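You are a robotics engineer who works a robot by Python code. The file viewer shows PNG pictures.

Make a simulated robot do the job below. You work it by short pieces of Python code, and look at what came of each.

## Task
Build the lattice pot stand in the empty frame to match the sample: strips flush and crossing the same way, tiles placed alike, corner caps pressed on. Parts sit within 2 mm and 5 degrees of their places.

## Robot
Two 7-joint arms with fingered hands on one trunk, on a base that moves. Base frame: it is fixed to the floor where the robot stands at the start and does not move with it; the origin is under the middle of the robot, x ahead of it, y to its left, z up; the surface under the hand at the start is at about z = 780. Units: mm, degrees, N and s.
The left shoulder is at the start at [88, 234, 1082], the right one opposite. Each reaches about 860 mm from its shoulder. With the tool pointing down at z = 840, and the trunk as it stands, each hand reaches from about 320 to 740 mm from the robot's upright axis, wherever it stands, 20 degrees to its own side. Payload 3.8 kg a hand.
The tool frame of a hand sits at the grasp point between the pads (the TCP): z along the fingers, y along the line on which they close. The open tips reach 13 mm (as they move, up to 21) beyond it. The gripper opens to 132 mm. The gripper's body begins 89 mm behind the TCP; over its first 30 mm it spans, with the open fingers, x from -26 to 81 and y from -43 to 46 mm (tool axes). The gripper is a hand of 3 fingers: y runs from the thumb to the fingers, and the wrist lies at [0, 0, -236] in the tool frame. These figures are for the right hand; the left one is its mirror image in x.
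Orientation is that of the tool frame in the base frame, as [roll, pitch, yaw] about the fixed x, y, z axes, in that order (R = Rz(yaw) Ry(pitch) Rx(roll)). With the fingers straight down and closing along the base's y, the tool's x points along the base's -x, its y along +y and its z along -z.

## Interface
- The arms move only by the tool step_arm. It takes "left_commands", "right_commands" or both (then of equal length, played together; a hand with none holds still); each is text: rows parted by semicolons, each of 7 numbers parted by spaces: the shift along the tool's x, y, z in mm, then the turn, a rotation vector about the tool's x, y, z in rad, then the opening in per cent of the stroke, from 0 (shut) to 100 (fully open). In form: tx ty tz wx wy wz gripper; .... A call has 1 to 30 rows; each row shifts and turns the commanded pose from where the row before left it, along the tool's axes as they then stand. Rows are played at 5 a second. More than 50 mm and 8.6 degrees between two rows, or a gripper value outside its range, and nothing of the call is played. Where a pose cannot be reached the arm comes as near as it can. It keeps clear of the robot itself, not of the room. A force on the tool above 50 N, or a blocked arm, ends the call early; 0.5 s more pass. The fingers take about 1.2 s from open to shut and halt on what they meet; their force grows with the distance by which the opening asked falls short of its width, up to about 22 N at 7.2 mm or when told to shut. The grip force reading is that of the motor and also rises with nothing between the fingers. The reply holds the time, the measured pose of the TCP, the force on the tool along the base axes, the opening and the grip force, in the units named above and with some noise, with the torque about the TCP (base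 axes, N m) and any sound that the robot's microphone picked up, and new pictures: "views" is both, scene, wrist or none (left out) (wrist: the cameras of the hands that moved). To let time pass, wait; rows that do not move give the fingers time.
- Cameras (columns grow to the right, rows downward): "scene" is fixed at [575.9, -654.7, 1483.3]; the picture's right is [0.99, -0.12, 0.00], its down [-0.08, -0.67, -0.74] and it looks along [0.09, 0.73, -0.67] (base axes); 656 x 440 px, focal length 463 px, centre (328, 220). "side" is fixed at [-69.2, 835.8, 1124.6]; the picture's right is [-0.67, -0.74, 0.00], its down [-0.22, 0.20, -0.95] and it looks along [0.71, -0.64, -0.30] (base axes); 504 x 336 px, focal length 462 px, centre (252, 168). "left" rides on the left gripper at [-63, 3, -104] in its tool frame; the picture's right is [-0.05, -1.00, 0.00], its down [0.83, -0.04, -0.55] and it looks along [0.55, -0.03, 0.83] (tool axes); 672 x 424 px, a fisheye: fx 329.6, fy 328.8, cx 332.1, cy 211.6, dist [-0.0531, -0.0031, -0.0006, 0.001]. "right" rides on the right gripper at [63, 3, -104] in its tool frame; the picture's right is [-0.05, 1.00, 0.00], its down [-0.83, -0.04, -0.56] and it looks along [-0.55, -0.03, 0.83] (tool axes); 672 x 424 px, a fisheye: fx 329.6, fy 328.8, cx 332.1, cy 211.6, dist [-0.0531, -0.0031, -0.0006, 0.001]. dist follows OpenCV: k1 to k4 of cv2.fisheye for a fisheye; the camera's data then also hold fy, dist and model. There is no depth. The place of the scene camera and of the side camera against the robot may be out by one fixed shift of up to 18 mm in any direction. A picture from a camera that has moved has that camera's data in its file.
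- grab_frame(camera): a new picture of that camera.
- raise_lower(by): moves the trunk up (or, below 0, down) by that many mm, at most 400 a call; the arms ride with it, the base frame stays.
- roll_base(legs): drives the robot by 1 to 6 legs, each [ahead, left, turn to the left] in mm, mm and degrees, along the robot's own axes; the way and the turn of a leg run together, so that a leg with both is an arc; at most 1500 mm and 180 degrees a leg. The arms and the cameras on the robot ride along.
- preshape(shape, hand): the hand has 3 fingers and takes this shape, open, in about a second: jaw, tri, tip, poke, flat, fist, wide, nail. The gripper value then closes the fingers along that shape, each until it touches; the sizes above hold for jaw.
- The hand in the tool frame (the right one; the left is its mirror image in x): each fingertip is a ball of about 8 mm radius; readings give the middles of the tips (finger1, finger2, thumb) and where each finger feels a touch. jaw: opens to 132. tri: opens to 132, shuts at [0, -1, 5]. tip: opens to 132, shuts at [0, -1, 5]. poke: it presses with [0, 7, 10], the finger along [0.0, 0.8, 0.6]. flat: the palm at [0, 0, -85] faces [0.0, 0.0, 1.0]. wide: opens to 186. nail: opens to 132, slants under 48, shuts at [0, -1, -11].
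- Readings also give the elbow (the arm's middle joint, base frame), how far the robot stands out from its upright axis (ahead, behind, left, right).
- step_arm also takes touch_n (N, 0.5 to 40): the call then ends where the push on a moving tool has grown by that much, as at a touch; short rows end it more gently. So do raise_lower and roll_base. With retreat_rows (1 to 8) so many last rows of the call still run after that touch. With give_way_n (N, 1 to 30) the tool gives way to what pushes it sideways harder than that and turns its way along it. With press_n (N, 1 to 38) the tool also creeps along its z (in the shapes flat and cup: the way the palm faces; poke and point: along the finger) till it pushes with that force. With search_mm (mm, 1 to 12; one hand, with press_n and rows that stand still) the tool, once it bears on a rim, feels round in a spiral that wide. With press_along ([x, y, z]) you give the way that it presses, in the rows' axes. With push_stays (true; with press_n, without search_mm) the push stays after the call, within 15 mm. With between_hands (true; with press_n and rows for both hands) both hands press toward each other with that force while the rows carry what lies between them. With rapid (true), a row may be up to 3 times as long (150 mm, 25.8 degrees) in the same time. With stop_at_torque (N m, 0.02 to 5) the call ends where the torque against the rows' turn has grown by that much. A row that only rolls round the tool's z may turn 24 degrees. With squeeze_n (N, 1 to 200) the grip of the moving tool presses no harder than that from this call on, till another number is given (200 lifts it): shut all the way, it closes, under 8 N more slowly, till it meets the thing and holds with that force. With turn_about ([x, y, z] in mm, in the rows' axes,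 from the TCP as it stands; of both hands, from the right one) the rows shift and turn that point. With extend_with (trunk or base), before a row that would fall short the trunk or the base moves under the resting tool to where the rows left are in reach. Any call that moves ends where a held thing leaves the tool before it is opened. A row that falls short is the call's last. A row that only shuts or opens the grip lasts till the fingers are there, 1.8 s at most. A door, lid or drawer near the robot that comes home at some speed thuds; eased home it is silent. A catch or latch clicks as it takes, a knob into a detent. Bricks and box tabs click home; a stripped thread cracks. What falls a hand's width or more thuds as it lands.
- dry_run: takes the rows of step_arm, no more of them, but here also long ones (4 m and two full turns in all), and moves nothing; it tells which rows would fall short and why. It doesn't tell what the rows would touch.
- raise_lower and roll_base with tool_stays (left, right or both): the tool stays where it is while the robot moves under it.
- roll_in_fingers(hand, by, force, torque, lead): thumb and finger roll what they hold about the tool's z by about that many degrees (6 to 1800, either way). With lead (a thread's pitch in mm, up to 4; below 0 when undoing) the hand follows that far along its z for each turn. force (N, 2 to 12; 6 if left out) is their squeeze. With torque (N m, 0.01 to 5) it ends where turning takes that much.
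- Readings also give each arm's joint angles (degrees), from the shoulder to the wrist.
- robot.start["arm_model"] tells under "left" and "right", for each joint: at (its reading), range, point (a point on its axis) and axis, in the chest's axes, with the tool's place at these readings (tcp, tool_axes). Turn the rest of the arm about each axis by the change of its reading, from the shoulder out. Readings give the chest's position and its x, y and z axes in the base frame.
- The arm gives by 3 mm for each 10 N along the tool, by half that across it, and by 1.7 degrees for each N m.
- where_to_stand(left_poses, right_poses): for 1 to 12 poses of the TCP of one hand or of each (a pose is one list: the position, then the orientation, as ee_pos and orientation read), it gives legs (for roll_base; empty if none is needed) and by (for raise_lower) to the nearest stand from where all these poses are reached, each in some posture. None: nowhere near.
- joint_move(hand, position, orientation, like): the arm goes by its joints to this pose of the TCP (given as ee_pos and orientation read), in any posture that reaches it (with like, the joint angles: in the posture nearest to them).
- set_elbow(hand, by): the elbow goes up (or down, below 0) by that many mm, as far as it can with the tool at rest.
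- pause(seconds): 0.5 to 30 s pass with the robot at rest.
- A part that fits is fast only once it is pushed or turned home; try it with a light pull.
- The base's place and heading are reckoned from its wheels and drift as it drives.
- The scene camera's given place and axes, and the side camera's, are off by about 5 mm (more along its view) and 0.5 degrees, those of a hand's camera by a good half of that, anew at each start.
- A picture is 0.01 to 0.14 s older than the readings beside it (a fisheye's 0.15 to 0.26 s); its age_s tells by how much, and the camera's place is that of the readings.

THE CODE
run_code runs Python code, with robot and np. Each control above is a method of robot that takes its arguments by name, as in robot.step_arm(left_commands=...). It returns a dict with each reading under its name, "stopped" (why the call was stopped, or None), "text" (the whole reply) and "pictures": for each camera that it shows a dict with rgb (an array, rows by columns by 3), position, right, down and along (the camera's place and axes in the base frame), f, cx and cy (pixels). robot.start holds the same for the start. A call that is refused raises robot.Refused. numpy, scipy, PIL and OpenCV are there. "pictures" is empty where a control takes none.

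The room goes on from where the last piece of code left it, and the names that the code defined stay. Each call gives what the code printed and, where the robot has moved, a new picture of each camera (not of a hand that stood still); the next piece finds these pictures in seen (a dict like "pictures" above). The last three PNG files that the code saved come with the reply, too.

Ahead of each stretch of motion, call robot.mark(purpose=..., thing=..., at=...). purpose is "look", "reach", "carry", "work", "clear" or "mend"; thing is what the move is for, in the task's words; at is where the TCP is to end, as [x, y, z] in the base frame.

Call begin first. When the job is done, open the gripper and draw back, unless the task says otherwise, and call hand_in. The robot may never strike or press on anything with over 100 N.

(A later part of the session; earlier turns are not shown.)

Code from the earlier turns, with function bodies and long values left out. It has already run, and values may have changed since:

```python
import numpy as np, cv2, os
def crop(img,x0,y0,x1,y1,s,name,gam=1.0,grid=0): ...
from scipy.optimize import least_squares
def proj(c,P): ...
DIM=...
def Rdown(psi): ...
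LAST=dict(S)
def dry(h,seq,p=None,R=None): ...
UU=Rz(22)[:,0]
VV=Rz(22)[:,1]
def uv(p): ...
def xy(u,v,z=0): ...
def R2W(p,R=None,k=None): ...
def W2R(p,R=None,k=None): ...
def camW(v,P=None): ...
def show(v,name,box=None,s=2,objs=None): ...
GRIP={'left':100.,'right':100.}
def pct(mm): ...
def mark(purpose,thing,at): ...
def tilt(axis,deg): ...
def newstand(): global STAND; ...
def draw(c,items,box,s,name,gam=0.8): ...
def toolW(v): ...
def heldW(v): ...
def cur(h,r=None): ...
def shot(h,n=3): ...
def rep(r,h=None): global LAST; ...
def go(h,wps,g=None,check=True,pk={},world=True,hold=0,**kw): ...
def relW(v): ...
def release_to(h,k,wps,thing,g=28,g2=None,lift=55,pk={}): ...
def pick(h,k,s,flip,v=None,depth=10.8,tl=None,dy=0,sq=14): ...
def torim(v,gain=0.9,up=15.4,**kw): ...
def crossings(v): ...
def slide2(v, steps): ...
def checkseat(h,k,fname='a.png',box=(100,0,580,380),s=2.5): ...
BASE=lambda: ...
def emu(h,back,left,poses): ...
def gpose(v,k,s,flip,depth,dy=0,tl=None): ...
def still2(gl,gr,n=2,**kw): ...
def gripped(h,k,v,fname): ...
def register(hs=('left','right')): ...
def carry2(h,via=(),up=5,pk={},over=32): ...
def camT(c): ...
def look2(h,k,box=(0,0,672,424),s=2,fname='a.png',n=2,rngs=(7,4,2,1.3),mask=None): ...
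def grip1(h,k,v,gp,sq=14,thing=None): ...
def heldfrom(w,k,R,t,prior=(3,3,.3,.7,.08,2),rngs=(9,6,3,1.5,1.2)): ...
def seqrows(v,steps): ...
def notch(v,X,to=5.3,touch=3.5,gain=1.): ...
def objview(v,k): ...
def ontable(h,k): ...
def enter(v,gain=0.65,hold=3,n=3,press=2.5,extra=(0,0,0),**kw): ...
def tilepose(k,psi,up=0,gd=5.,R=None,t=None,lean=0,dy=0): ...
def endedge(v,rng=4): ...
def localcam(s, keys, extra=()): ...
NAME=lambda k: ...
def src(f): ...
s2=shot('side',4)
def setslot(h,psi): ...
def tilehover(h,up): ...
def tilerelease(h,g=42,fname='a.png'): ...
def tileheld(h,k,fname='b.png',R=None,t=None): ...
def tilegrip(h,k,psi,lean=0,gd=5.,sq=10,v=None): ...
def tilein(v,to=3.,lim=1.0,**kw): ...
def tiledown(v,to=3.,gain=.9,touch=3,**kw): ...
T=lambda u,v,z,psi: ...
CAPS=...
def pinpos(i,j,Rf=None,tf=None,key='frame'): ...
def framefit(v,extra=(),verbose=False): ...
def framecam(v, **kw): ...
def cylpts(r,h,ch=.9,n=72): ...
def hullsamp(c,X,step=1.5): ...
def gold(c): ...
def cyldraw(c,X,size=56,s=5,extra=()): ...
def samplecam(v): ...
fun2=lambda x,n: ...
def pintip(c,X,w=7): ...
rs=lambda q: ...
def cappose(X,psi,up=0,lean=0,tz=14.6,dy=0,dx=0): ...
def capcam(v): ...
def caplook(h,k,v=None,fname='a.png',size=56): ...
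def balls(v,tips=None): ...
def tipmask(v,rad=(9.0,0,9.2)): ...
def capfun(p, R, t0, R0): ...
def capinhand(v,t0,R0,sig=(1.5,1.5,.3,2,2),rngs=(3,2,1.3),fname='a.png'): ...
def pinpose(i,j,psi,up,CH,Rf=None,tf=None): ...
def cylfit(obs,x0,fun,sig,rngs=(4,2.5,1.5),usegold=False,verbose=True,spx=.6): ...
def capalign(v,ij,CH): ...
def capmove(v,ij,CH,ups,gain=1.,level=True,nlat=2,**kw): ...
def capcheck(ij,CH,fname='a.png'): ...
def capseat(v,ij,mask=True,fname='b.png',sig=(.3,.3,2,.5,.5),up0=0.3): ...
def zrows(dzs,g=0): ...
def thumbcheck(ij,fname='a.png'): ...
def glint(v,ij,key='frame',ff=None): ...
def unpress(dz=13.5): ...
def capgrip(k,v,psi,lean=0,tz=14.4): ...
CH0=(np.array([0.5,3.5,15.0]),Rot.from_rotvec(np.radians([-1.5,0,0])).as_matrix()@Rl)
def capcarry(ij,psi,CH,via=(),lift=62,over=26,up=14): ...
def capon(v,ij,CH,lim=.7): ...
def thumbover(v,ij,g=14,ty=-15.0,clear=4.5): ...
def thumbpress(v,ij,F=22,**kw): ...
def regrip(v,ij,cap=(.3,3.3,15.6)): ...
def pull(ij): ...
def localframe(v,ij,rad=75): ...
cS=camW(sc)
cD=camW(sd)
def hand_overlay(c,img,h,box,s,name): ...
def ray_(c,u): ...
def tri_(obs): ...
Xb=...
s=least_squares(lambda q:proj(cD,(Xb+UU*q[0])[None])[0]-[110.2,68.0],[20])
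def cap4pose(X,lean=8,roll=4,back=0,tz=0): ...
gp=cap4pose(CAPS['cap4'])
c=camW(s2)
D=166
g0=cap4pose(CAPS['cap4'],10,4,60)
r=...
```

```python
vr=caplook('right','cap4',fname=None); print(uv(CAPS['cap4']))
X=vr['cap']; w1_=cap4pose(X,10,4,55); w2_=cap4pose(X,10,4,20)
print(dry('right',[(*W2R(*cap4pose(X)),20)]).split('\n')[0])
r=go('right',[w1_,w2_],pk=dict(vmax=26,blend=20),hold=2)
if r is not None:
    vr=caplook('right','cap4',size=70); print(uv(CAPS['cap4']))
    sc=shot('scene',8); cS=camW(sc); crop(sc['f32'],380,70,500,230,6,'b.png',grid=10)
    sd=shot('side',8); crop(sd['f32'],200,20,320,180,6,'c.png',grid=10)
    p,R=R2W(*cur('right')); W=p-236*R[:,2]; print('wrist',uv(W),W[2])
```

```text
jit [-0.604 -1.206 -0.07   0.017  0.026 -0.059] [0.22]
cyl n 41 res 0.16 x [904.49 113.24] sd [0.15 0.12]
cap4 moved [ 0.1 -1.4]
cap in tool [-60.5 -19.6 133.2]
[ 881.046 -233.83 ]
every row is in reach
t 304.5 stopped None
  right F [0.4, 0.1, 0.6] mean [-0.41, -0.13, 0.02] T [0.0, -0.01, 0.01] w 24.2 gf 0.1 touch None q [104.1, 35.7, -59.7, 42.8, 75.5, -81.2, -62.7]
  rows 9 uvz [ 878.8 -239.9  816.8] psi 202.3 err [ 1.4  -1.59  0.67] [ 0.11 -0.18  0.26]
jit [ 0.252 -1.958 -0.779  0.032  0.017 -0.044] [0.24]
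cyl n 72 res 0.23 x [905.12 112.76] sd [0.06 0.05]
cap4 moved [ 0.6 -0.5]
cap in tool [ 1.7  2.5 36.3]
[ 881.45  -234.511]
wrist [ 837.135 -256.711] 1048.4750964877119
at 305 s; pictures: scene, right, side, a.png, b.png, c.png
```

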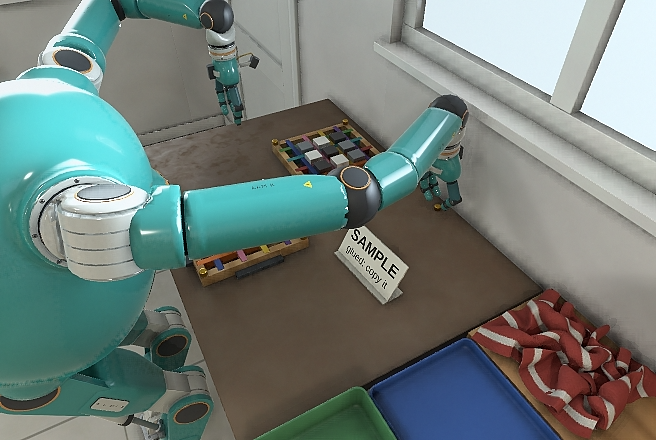

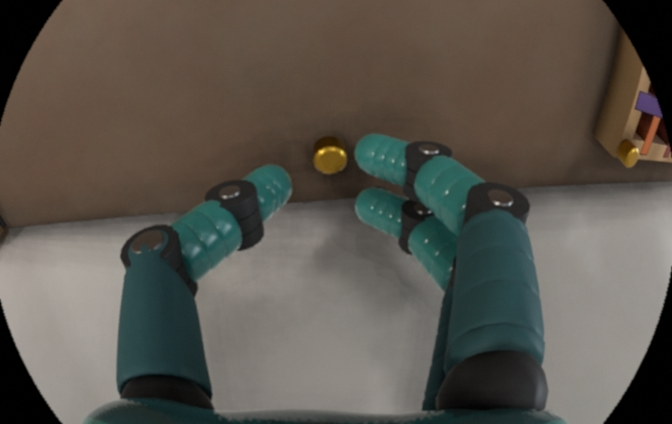

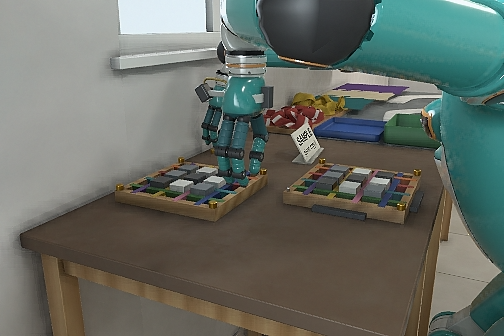

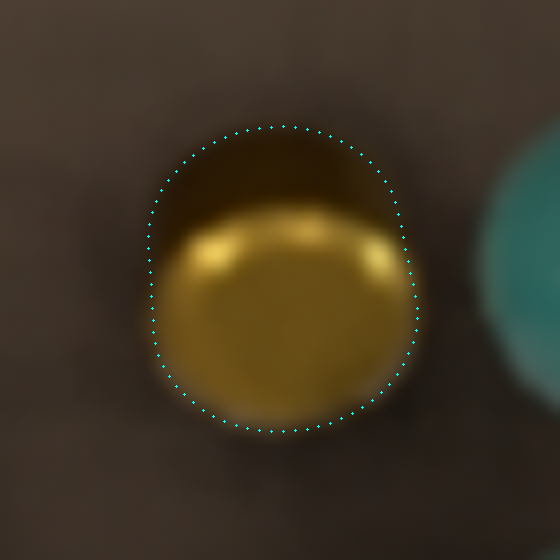

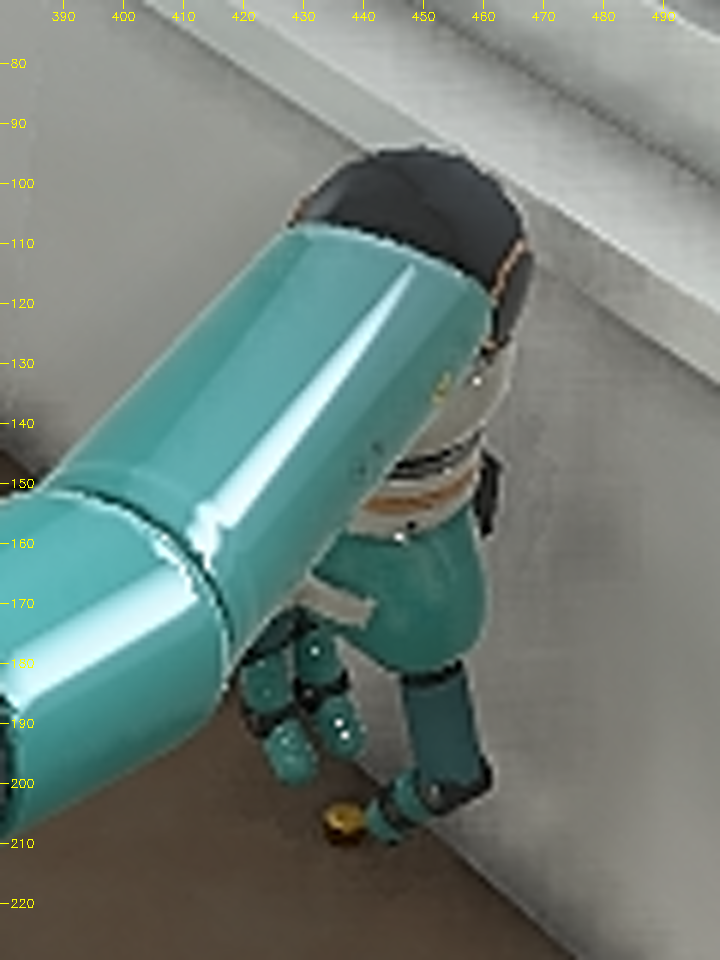

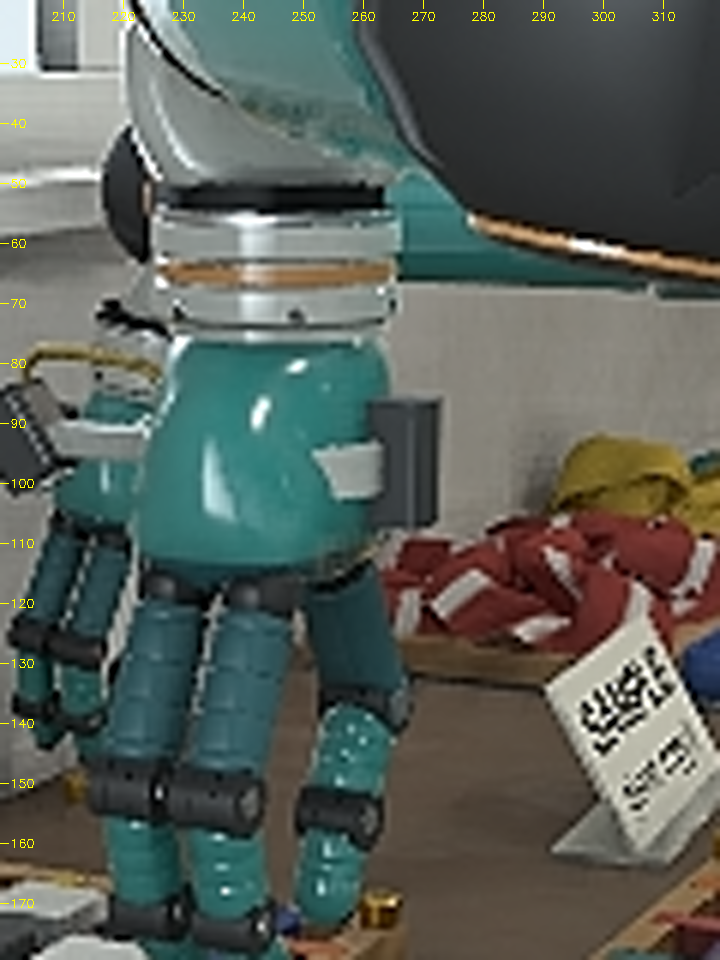

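```python
gp=cap4pose(vr['cap'],8.5,4.2); gm=cap4pose(vr['cap'],9,4.2,10)
r=go('right',[gm,gp],pk=dict(vmax=9,ease=1.5,blend=6),touch_n=3,hold=1)
v=caplook('right','cap4',size=80); p,R=toolW(v); t=R.T@(v['cap']+[0,0,10]-p); print('cap at tip height in tool',t.round(1),[round((p+R@np.array(q))[2]-v['cap'][2],1) for q in([12,10,4.9],[-12,10,4.9],[0,-11,3.7])])
CH4=(R.T@(v['cap']-p),R.T@np.eye(3)); print(CH4)
if r is not None and abs(t[0]-.3)<1.8 and abs(t[1]-2.8)<2.5 and t[2]<6.5:
    g=GRIP['right']; r=robot.step_arm(right_commands=zrows([0],g)+'; '+zrows([0]*4,0),press_n=2,squeeze_n=5); GRIP['right']=0; rep(r,'right'); print(r['right_fingertips'])
    v=shot('right',4); crop(v['rgb'],270,120,390,240,7,'b.png',gam=.7)
```

```text
t 305.8 stopped None
  right F [0.9, -0.2, 1.0] mean None T [-0.04, 0.03, 0.0] w 24.2 gf 0.1 touch [None, None, [5.6, -24.3, 15.1]] q [104.8, 30.9, -59.7, 32.9, 75.6, -80.2, -67.1]
  rows 4 uvz [ 883.1 -237.   795.8] psi 201.7 err [-0.41  1.   -0.66] [-0.29 -0.05 -0.37]
jit [ 0.623 -1.191 -1.287  0.02   0.029 -0.022] [0.18]
cyl n 83 res 0.46 x [904.43 114.42] sd [0.06 0.05]
cap4 moved [-0.7  1.7]
cap in tool [ 2.3  2.4 15.9]
cap at tip height in tool [0.8 3.1 6. ] [np.float64(9.9), np.float64(13.4), np.float64(11.4)]
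(array([ 2.273,  2.414, 15.86 ]), array([[-0.919, -0.365, -0.147],
       [-0.378,  0.923,  0.068],
       [ 0.111,  0.117, -0.987]]))
t 307.8 stopped None
  right F [-0.1, -0.3, 0.8] mean [0.11, -0.01, 1.77] T [0.01, -0.04, -0.01] w 5.0 gf 5.0 touch [[5.8, 5.6, 7.0], [-6.8, 7.1, 7.6], [-0.8, -4.8, 6.5]] q [104.7, 30.9, -59.7, 32.9, 75.6, -80.2, -67.1]
[[11.7, 9.6, 5.1], [-12.0, 9.6, 4.6], [0.6, -11.4, 3.7]]
at 308 s; pictures: scene, right, side, a.png, b.png
```

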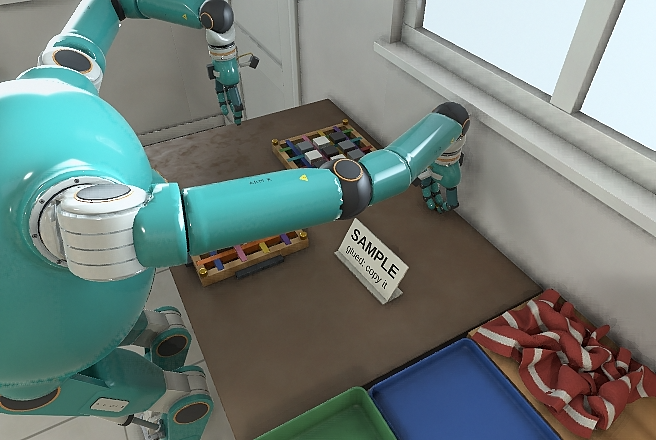

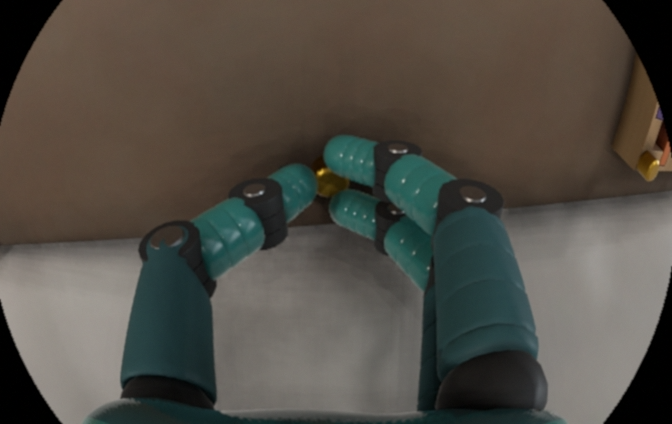

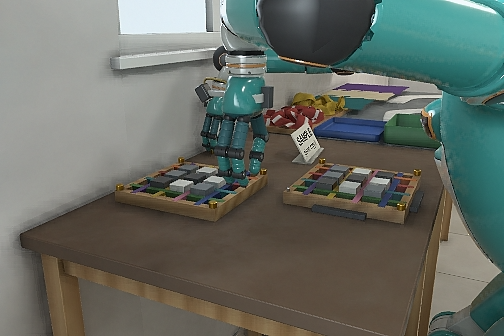

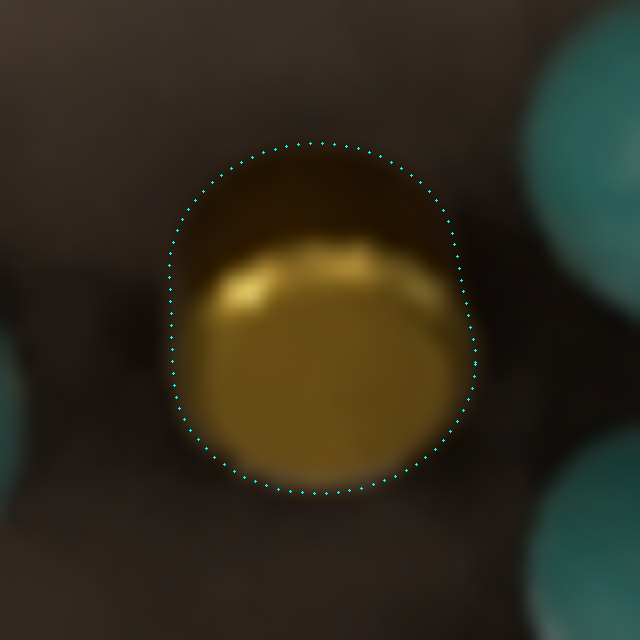

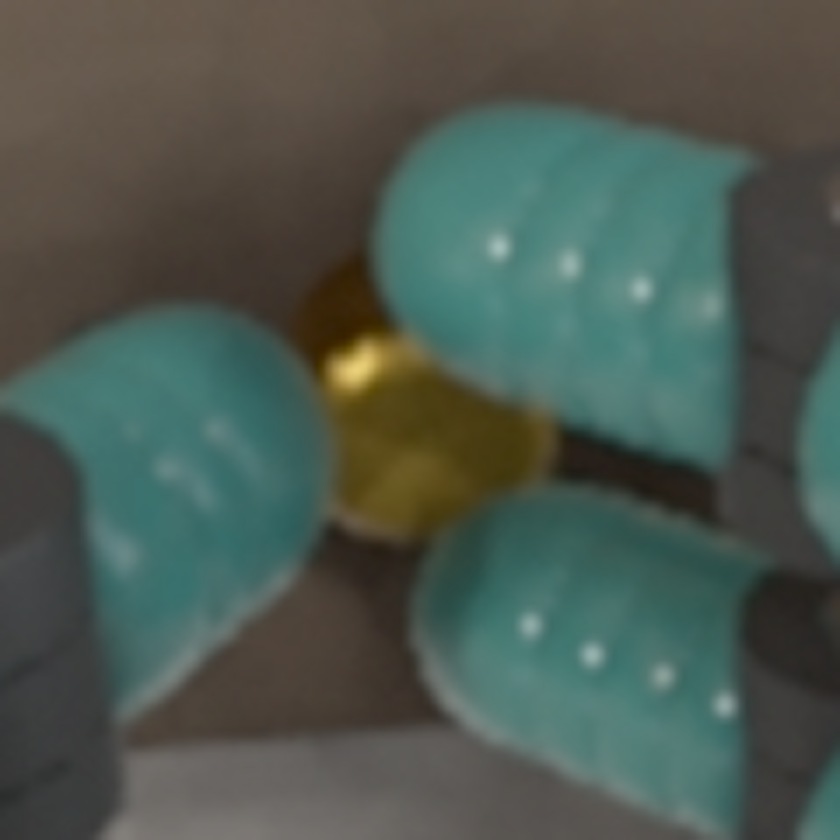

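```python
mark('carry','corner cap',pinpos(1,1)+[0,0,17])
C4a=capinhand(v,*CH4,sig=(1.2,1.2,.2,.5,.5),fname=None)
r=robot.step_arm(right_commands=zrows([-2,-3,-3,0,0])); rep(r,'right'); print(r['right_fingertips'])
v=shot('right',6); crop(v['rgb'],270,120,390,240,7,'b.png',gam=.7)
C4=capinhand(v,*C4a,sig=(1.2,1.2,.6,2,2))
```

```text
cyl n 27 res 0.17 x [-0.81  0.3   0.   -0.02 -0.01] sd [0.14 0.11 0.2  0.49 0.5 ]
cap bottom in tool [ 1.46  2.72 15.86] axis [-0.147  0.067 -0.987]
t 308.8 stopped None
  right F [-0.5, 0.3, 0.5] mean [-0.07, -0.12, -0.19] T [0.01, -0.01, -0.02] w 4.6 gf 3.5 touch [[6.2, 7.6, 7.6], [-6.5, 5.5, 12.7], [0.1, -2.1, 6.0]] q [104.9, 31.8, -59.5, 34.5, 75.6, -81.1, -66.4]
[[11.7, 9.6, 5.1], [-11.6, 8.2, 3.7], [-0.1, -8.8, 2.8]]
cyl n 27 res 0.30 x [ 1.12  0.28  0.3  -0.13 -0.04] sd [0.36 0.22 0.51 1.73 1.86]
cap bottom in tool [ 2.57  3.03 16.16] axis [-0.146  0.065 -0.987]
at 309 s; pictures: scene, right, side, b.png, a.png
```

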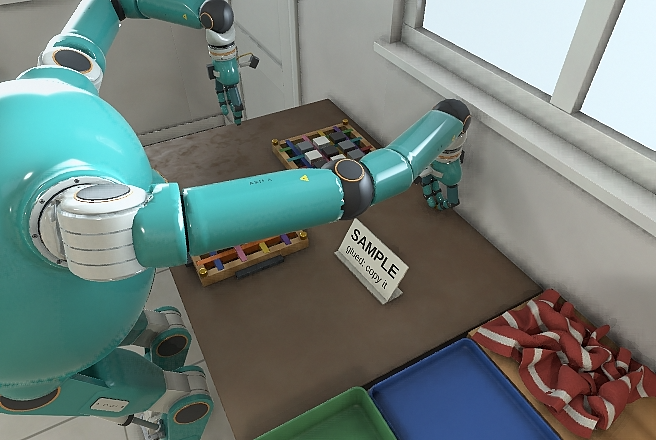

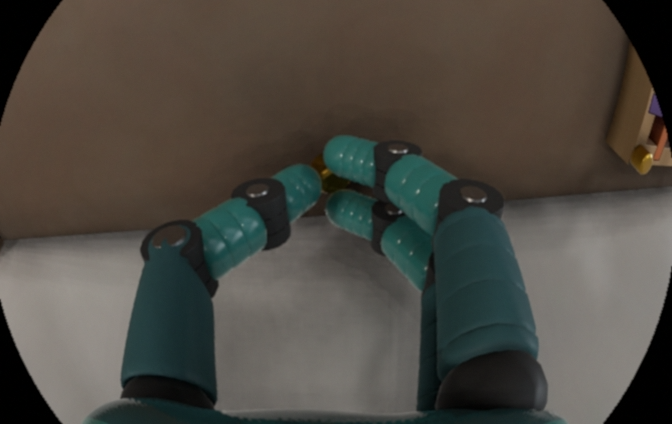

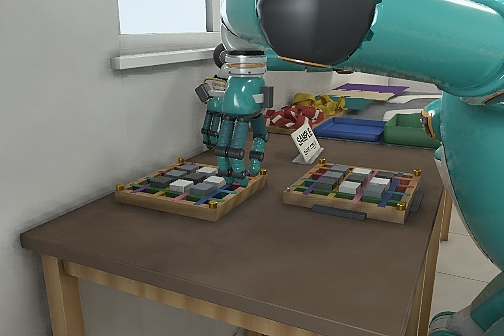

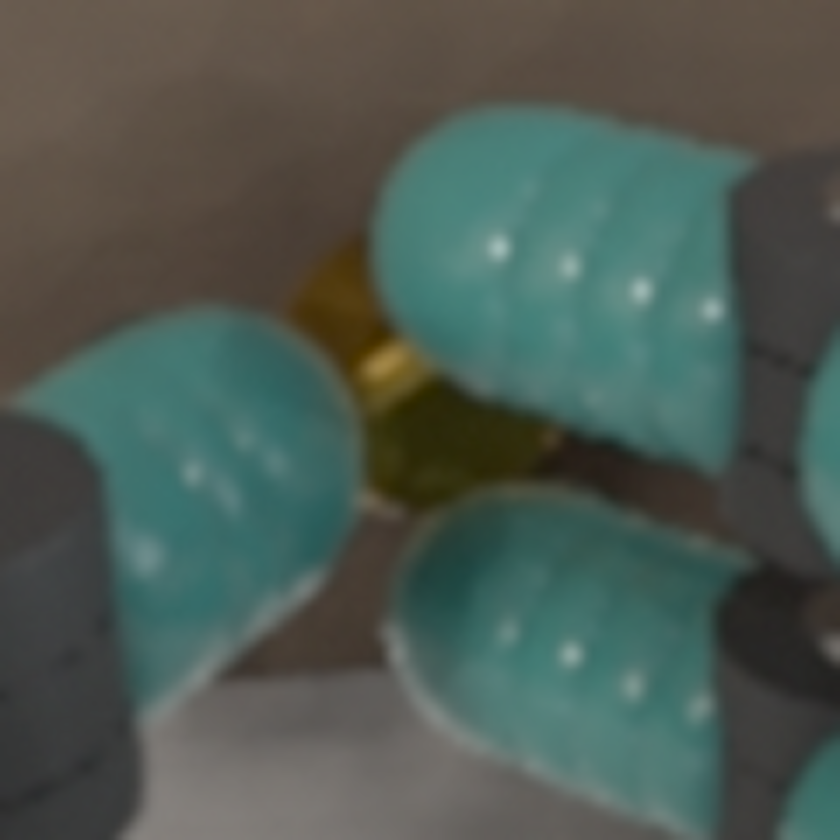

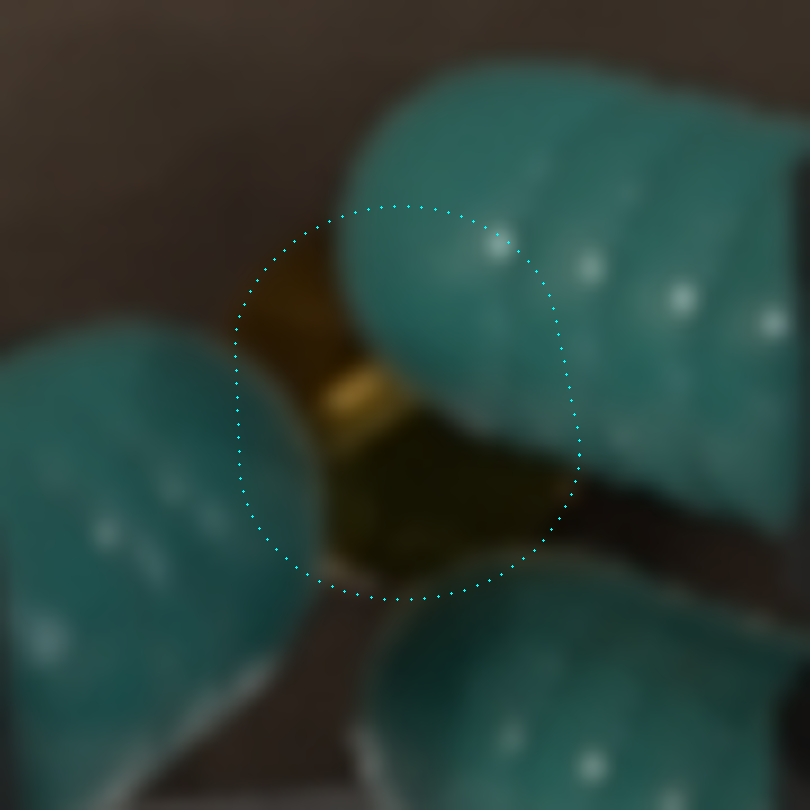

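```python
p,R=R2W(*cur('right')); pt=p-UU*50-[0,0,5.0]
mark('mend','corner cap',pt)
r=go('right',[(p-UU*47-[0,0,1],R),(pt,R)],pk=dict(vmax=14,blend=4,ease=2),hold=1,touch_n=2.5)
v=shot('right',4); crop(v['rgb'],270,120,390,240,7,'b.png',gam=.7); print(LAST['right_fingertips'])
```

```text
t 311.3 stopped None
  right F [0.5, 0.6, 0.5] mean None T [0.03, -0.03, 0.0] w 4.6 gf 3.5 touch [[6.0, 6.3, 8.4], [-7.3, 5.8, 12.1], [0.1, -4.0, 7.1]] q [97.7, 42.7, -58.2, 62.3, 74.7, -83.9, -51.5]
  rows 6 uvz [ 830.5 -238.   799.4] psi 201.6 err [-1.32  0.51  1.35] [ 0.12  0.34 -0.17]
[[11.7, 9.6, 5.1], [-11.6, 8.2, 3.7], [-0.1, -8.8, 2.8]]
at 311 s; pictures: scene, right, side, b.png
```

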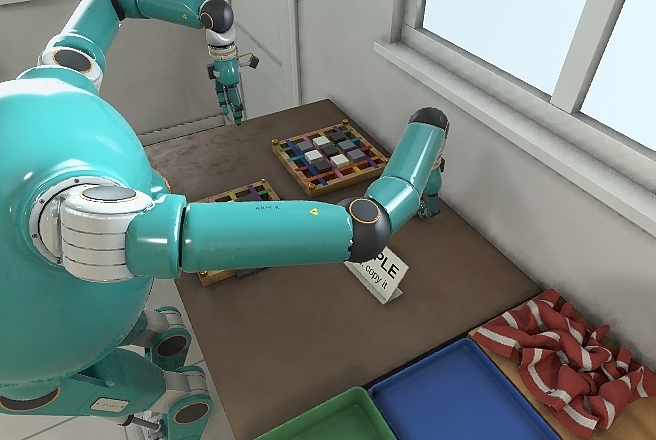

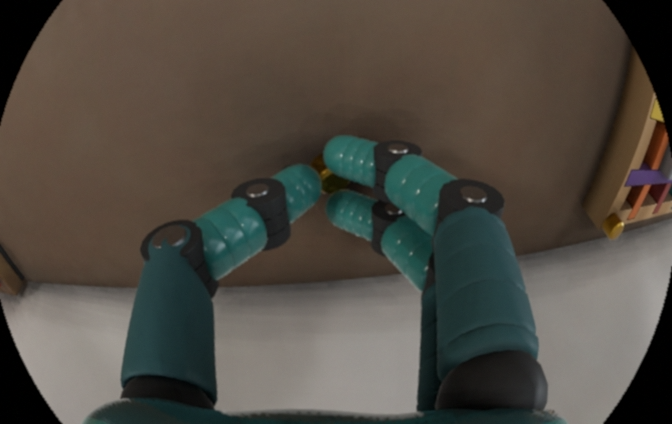

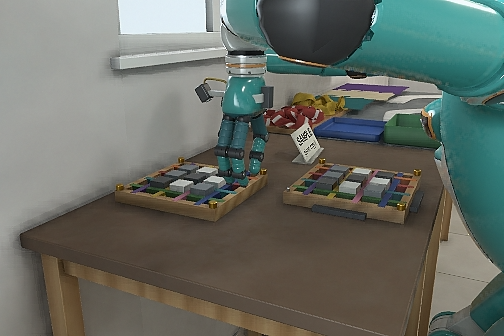

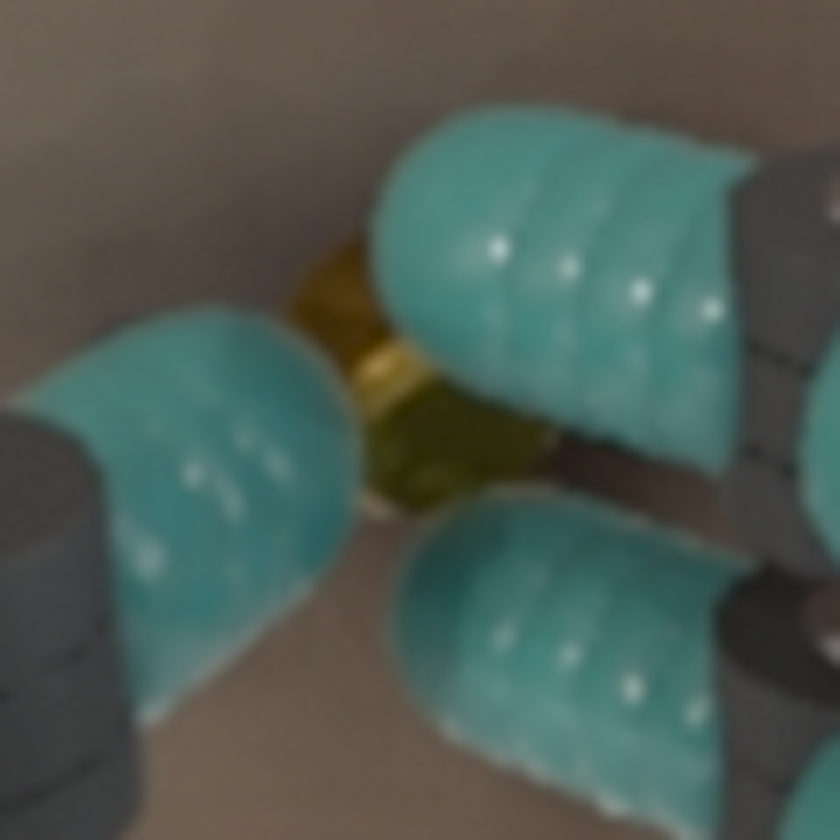

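```python
r=robot.step_arm(right_commands='0 0 1 0 0 0 0; 0 0 0 0 0 0 %.2f; 0 0 0 0 0 0 %.2f'%(pct(25),pct(25))); GRIP['right']=pct(25); rep(r,'right')
p,R=R2W(*cur('right')); X=p+R@np.array([1.5,2.8,18]); CAPS['cap4']=np.r_[X[:2],DIM['z0']]
v=caplook('right','cap4',size=90); print(uv(CAPS['cap4']))
```

```text
t 312.6 stopped None
  right F [0.1, -0.7, -0.7] mean [-0.29, -0.18, -0.32] T [0.04, -0.02, 0.04] w 25.7 gf 0.1 touch None q [97.6, 42.6, -58.3, 62.1, 74.7, -83.9, -51.7]
jit [-0.017 -2.28   0.32   0.028 -0.004 -0.051] [0.19]
cyl n 73 res 0.40 x [856.53  93.86] sd [0.06 0.05]
cap4 moved [-2.6 -1.8]
cap in tool [ 2.8  2.1 16.1]
[ 829.321 -233.837]
at 313 s; pictures: scene, right, side, a.png
```

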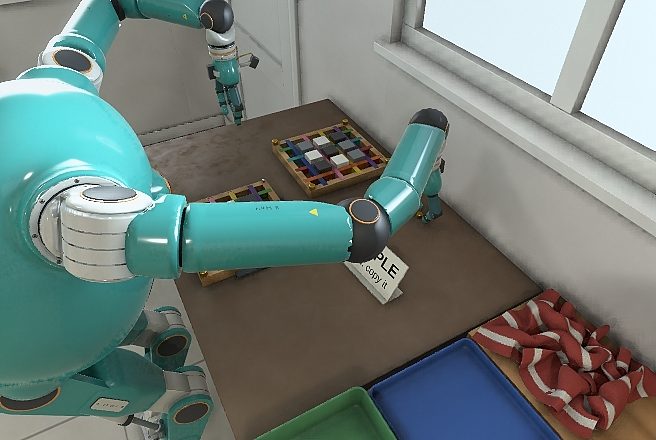

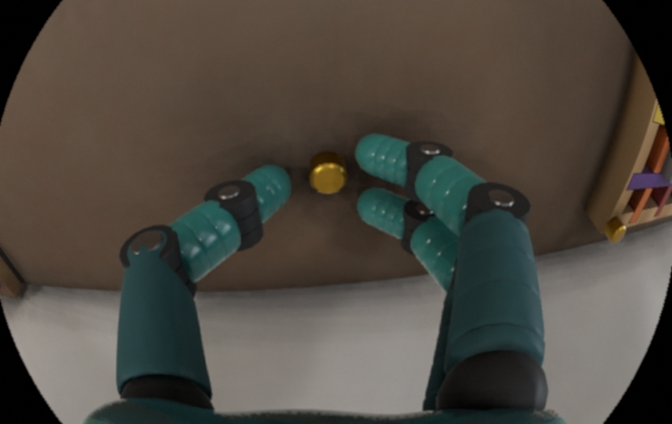

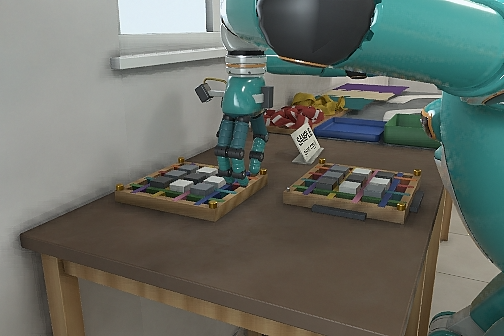

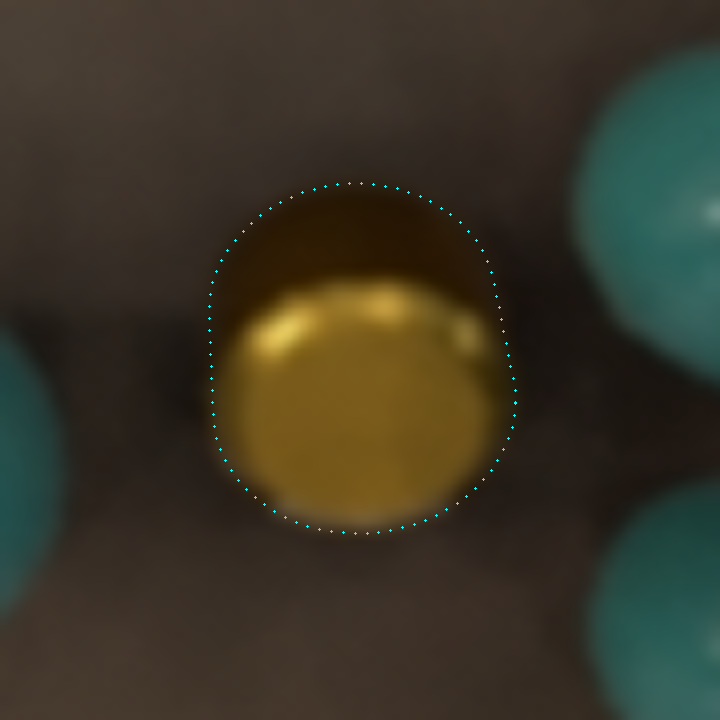

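```python
gp=cappose(v['cap'],202,tz=14.2,dy=2.8,dx=.3); mark('mend','corner cap',gp[0])
p,R=R2W(*cur('right')); print(uv(gp[0]),gp[0][2],p[2])
r=go('right',[(gp[0]+[0,0,2.5],gp[1]),gp],pk=dict(vmax=3,wmax=4,ease=1.5,blend=1),touch_n=3,hold=1)
v=caplook('right','cap4',size=90); p,R=toolW(v); t=R.T@(v['cap']-p)
```

```text
[ 831.163 -236.809] 796.1928489474305 798.1460349774127
t 313.8 stopped None
  right F [0.5, 0.1, -0.6] mean None T [-0.04, -0.01, 0.02] w 25.7 gf 0.0 touch None q [102.9, 34.4, -60.5, 44.8, 76.2, -90.6, -59.2]
  rows 5 uvz [ 830.6 -238.2  796.6] psi 202.1 err [ 0.03 -1.53  0.41] [-0.03 -0.3   0.07]
jit [ 0.648 -0.954 -0.53   0.015  0.013 -0.024] [0.19]
cyl n 68 res 0.57 x [856.61  92.91] sd [0.07 0.05]
cap4 moved [ 0.1 -1. ]
cap in tool [ 0.6  2.8 16.3]
at 314 s; pictures: scene, right, side, a.png
```

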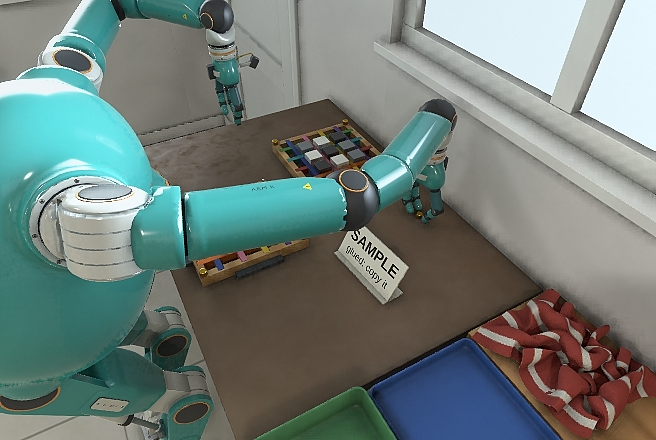

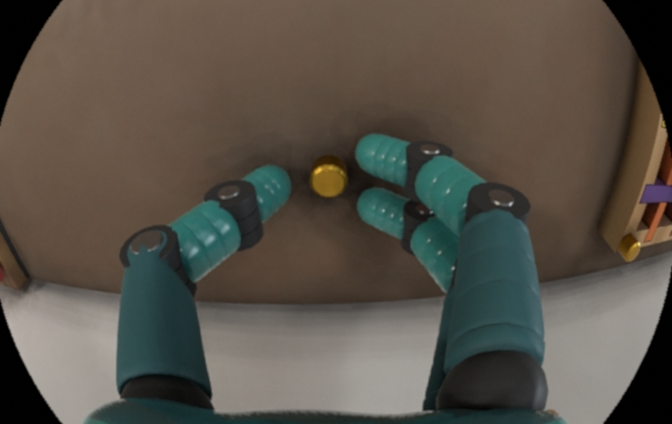

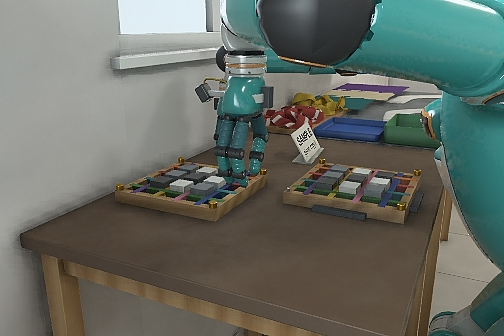

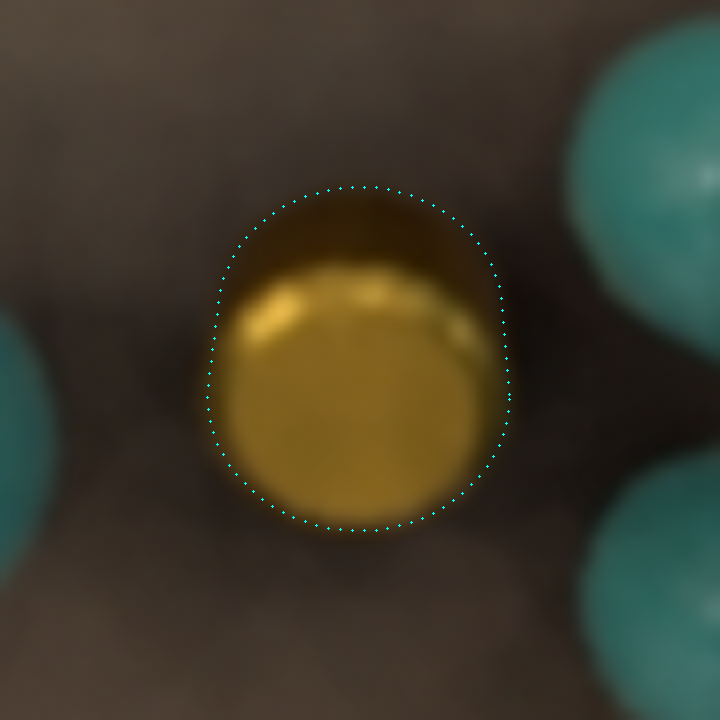

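```python
g=GRIP['right']; r=robot.step_arm(right_commands=zrows([.8,0,0],g)+'; '+zrows([0]*4,0),press_n=2,squeeze_n=6); GRIP['right']=0; rep(r,'right'); print(r['right_fingertips'],r['right_ee_pos'])
v=shot('right',4); crop(v['rgb'],270,120,390,240,7,'b.png',gam=.7)
```

```text
t 315.7 stopped None
  right F [0.3, 0.9, 1.9] mean [-0.04, -0.32, 2.87] T [0.01, -0.01, 0.04] w 5.5 gf 6.2 touch [[6.5, 7.0, 5.1], [-7.9, 7.9, 8.7], [-0.5, -5.3, 6.4]] q [102.8, 34.3, -60.5, 44.7, 76.1, -90.5, -59.2]
[[12.1, 10.2, 5.0], [-11.9, 10.8, 4.9], [-1.1, -10.5, 4.4]] [860.2, 91.3, 794.9]
at 316 s; pictures: scene, right, side, b.png
```

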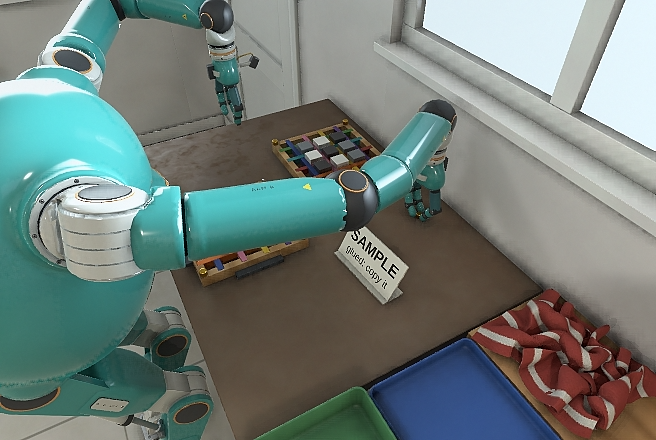

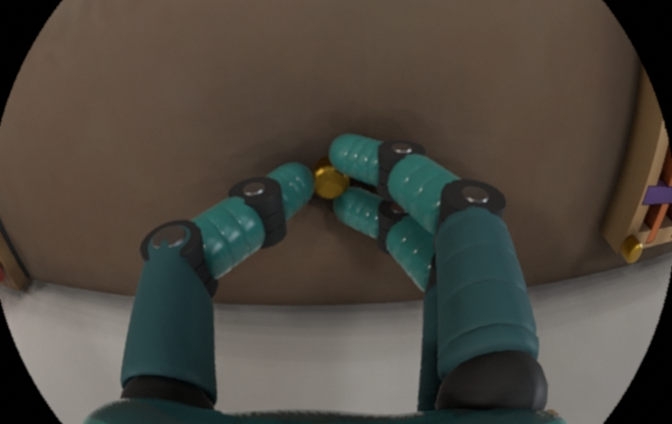

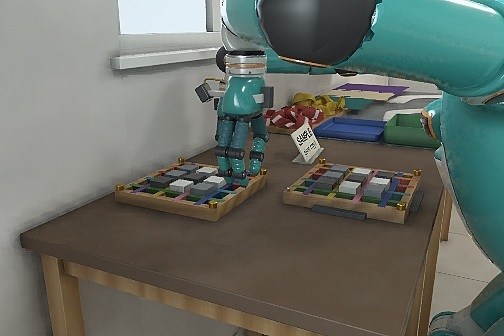

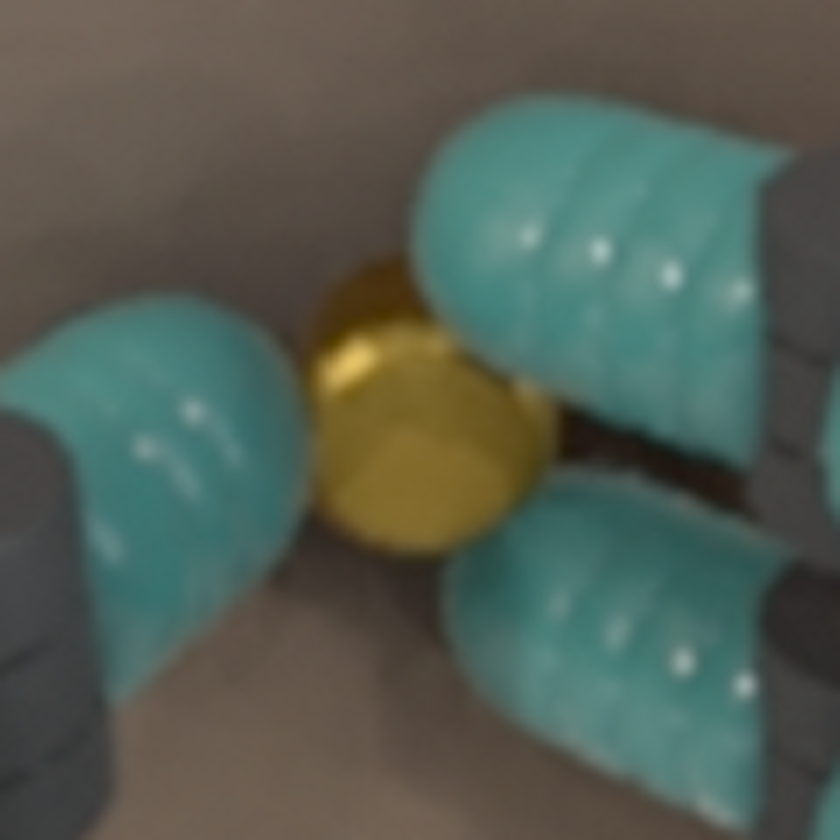

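```python
r=capcarry((1,1),202,CH0,lift=66,over=32,up=14)
if r is not None:
    v=capcheck((1,1),CH0); draw(camW(v),[('frame',*v['ff'])],(0,0,672,424),2,'b.png')
```

```text
t 319.6 stopped None
  right F [-0.2, -0.1, 0.3] mean [-0.04, -0.11, -0.38] T [0.03, 0.0, 0.0] w 4.8 gf 6.0 touch [[6.9, 6.8, 4.7], [-6.7, 7.7, 4.2], [-0.8, -4.2, 6.2]] q [109.6, 20.0, -68.9, 93.2, 83.5, -96.6, 5.3]
cyl n 34 res 0.67 x [-0.12  0.44  0.2  -0.25 -0.19] sd [0.19 0.11 0.29 0.49 0.5 ]
cap bottom in tool [ 0.35  3.99 15.2 ] axis [ 0.003 -0.03  -1.   ]
fit frame 340 res 0.19 d [ 2.166  2.55   1.56   0.135 -0.028 -0.25 ] sd [0.115 0.102 0.304 0.105 0.134 0.062]
cap minus pin: u,v,up [-2.59  0.03 15.84] tool x,y [ 2.61 -0.22] tilt deg [ 0.1 -0.4]
at 320 s; pictures: scene, right, side, a.png, b.png
```

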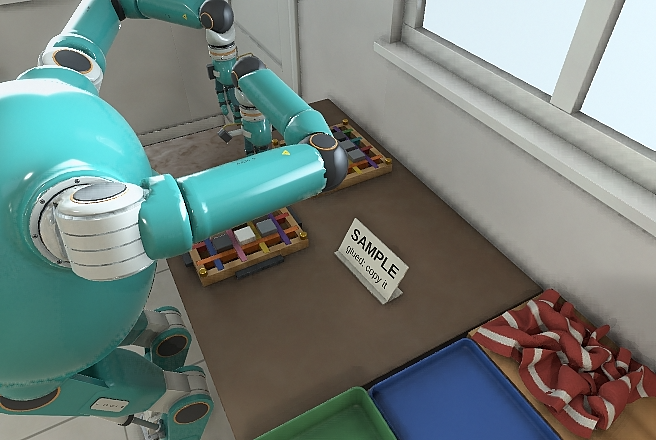

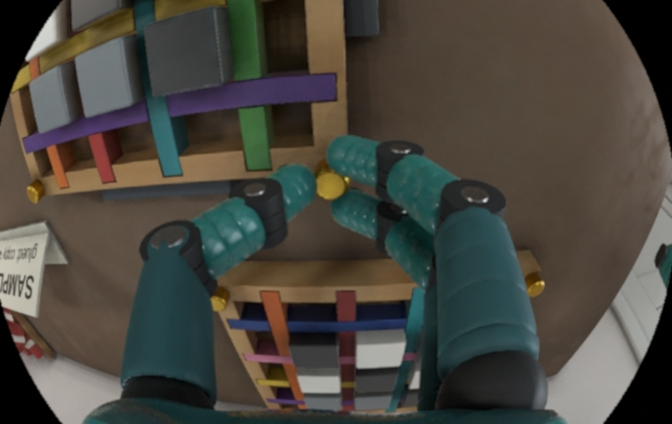

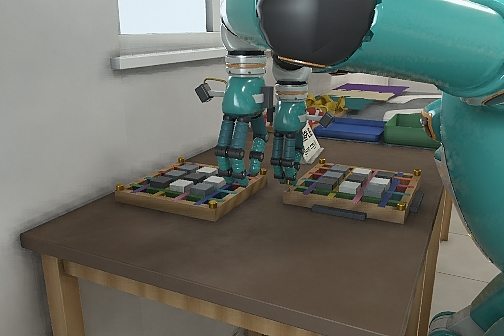

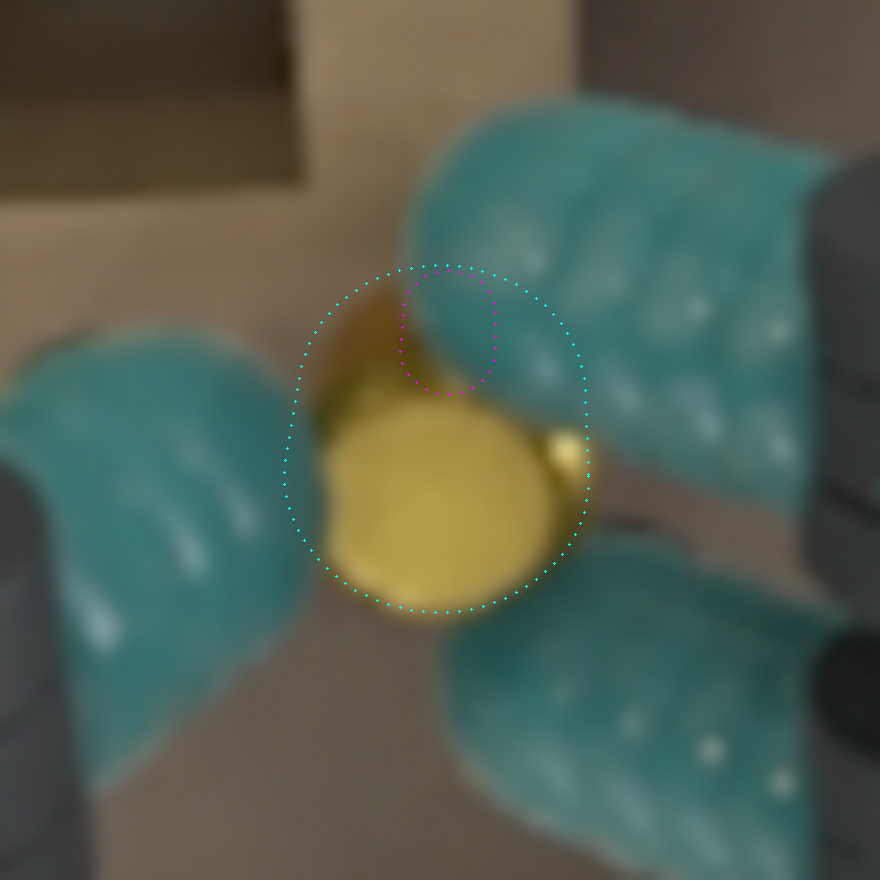

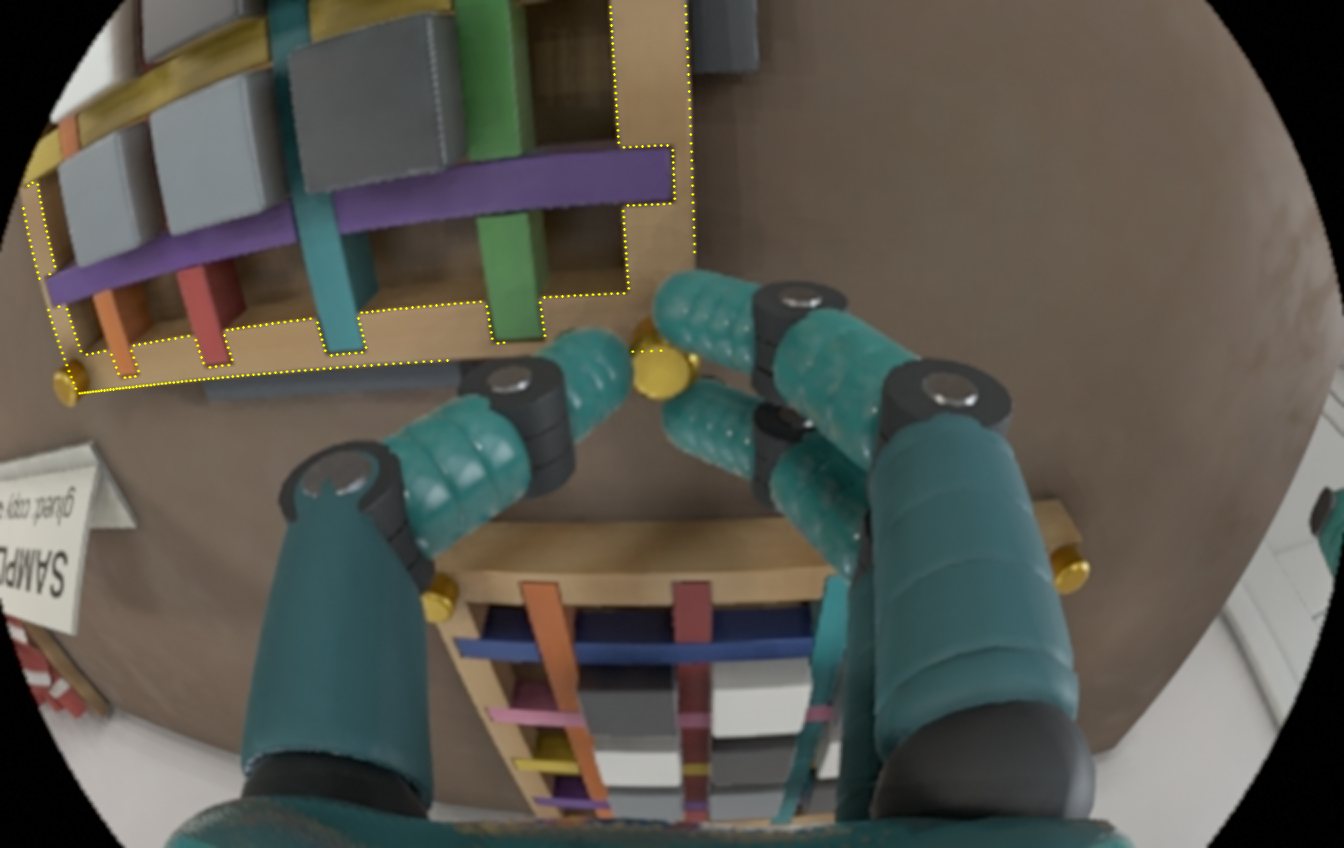

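```python
CH=(np.array([0.3,3.9,14.8]),CH0[1]); ij=(1,1)
capmove(v,ij,CH,[12.5,10,9,9,9],gain=.9,touch_n=2.5); v=capcheck(ij,CH)
if np.linalg.norm(v['dd'][:2])<1.0:
    u0=v['dd'][2]; capmove(v,ij,CH,list(np.linspace(u0,2.8,6)[1:])+[2.8],gain=.5,level=False,touch_n=2); v=capcheck(ij,CH)
```

```text
t 320.8 stopped None
  right F [1.3, 0.1, -0.1] mean [-0.26, -0.31, -0.53] T [0.0, 0.05, 0.03] w 4.8 gf 5.5 touch [[6.0, 6.9, 5.1], [-6.9, 6.3, 5.3], [-0.8, -3.8, 6.0]] q [109.3, 19.5, -69.7, 92.2, 82.8, -96.5, 4.8]
cyl n 31 res 0.51 x [ 0.31 -0.15  0.12 -0.11 -0.07] sd [0.2  0.1  0.29 0.49 0.5 ]
cap bottom in tool [ 0.6   3.77 14.92] axis [ 0.001 -0.028 -1.   ]
fit frame 334 res 0.21 d [ 0.791  1.636  0.166  0.095  0.001 -0.209] sd [0.111 0.1   0.301 0.101 0.135 0.06 ]
cap minus pin: u,v,up [0.76 0.08 8.77] tool x,y [-0.78 -0.18] tilt deg [-0.1  0.3]
t 322.2 stopped None
  right F [-1.5, 0.3, 0.0] mean None T [0.02, -0.01, 0.01] w 4.8 gf 5.9 touch [[5.2, 7.2, 5.1], [-7.5, 7.7, 4.8], [-1.4, -3.8, 6.0]] q [108.7, 19.4, -70.1, 92.4, 82.3, -96.0, 4.8]
cyl n 37 res 0.42 x [ 0.32  0.14  0.24 -0.32 -0.19] sd [0.19 0.1  0.28 0.48 0.49]
cap bottom in tool [ 0.58  4.1  15.04] axis [ 0.003 -0.032 -0.999]
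fit frame 331 res 0.22 d [-0.003  0.644 -0.025  0.079  0.026 -0.247] sd [0.112 0.101 0.304 0.1   0.137 0.059]
cap minus pin: u,v,up [ 0.09 -0.52  3.3 ] tool x,y [-0.09 -0.62] tilt deg [0.  0.3]
at 322 s; pictures: scene, right, side, a.png
```

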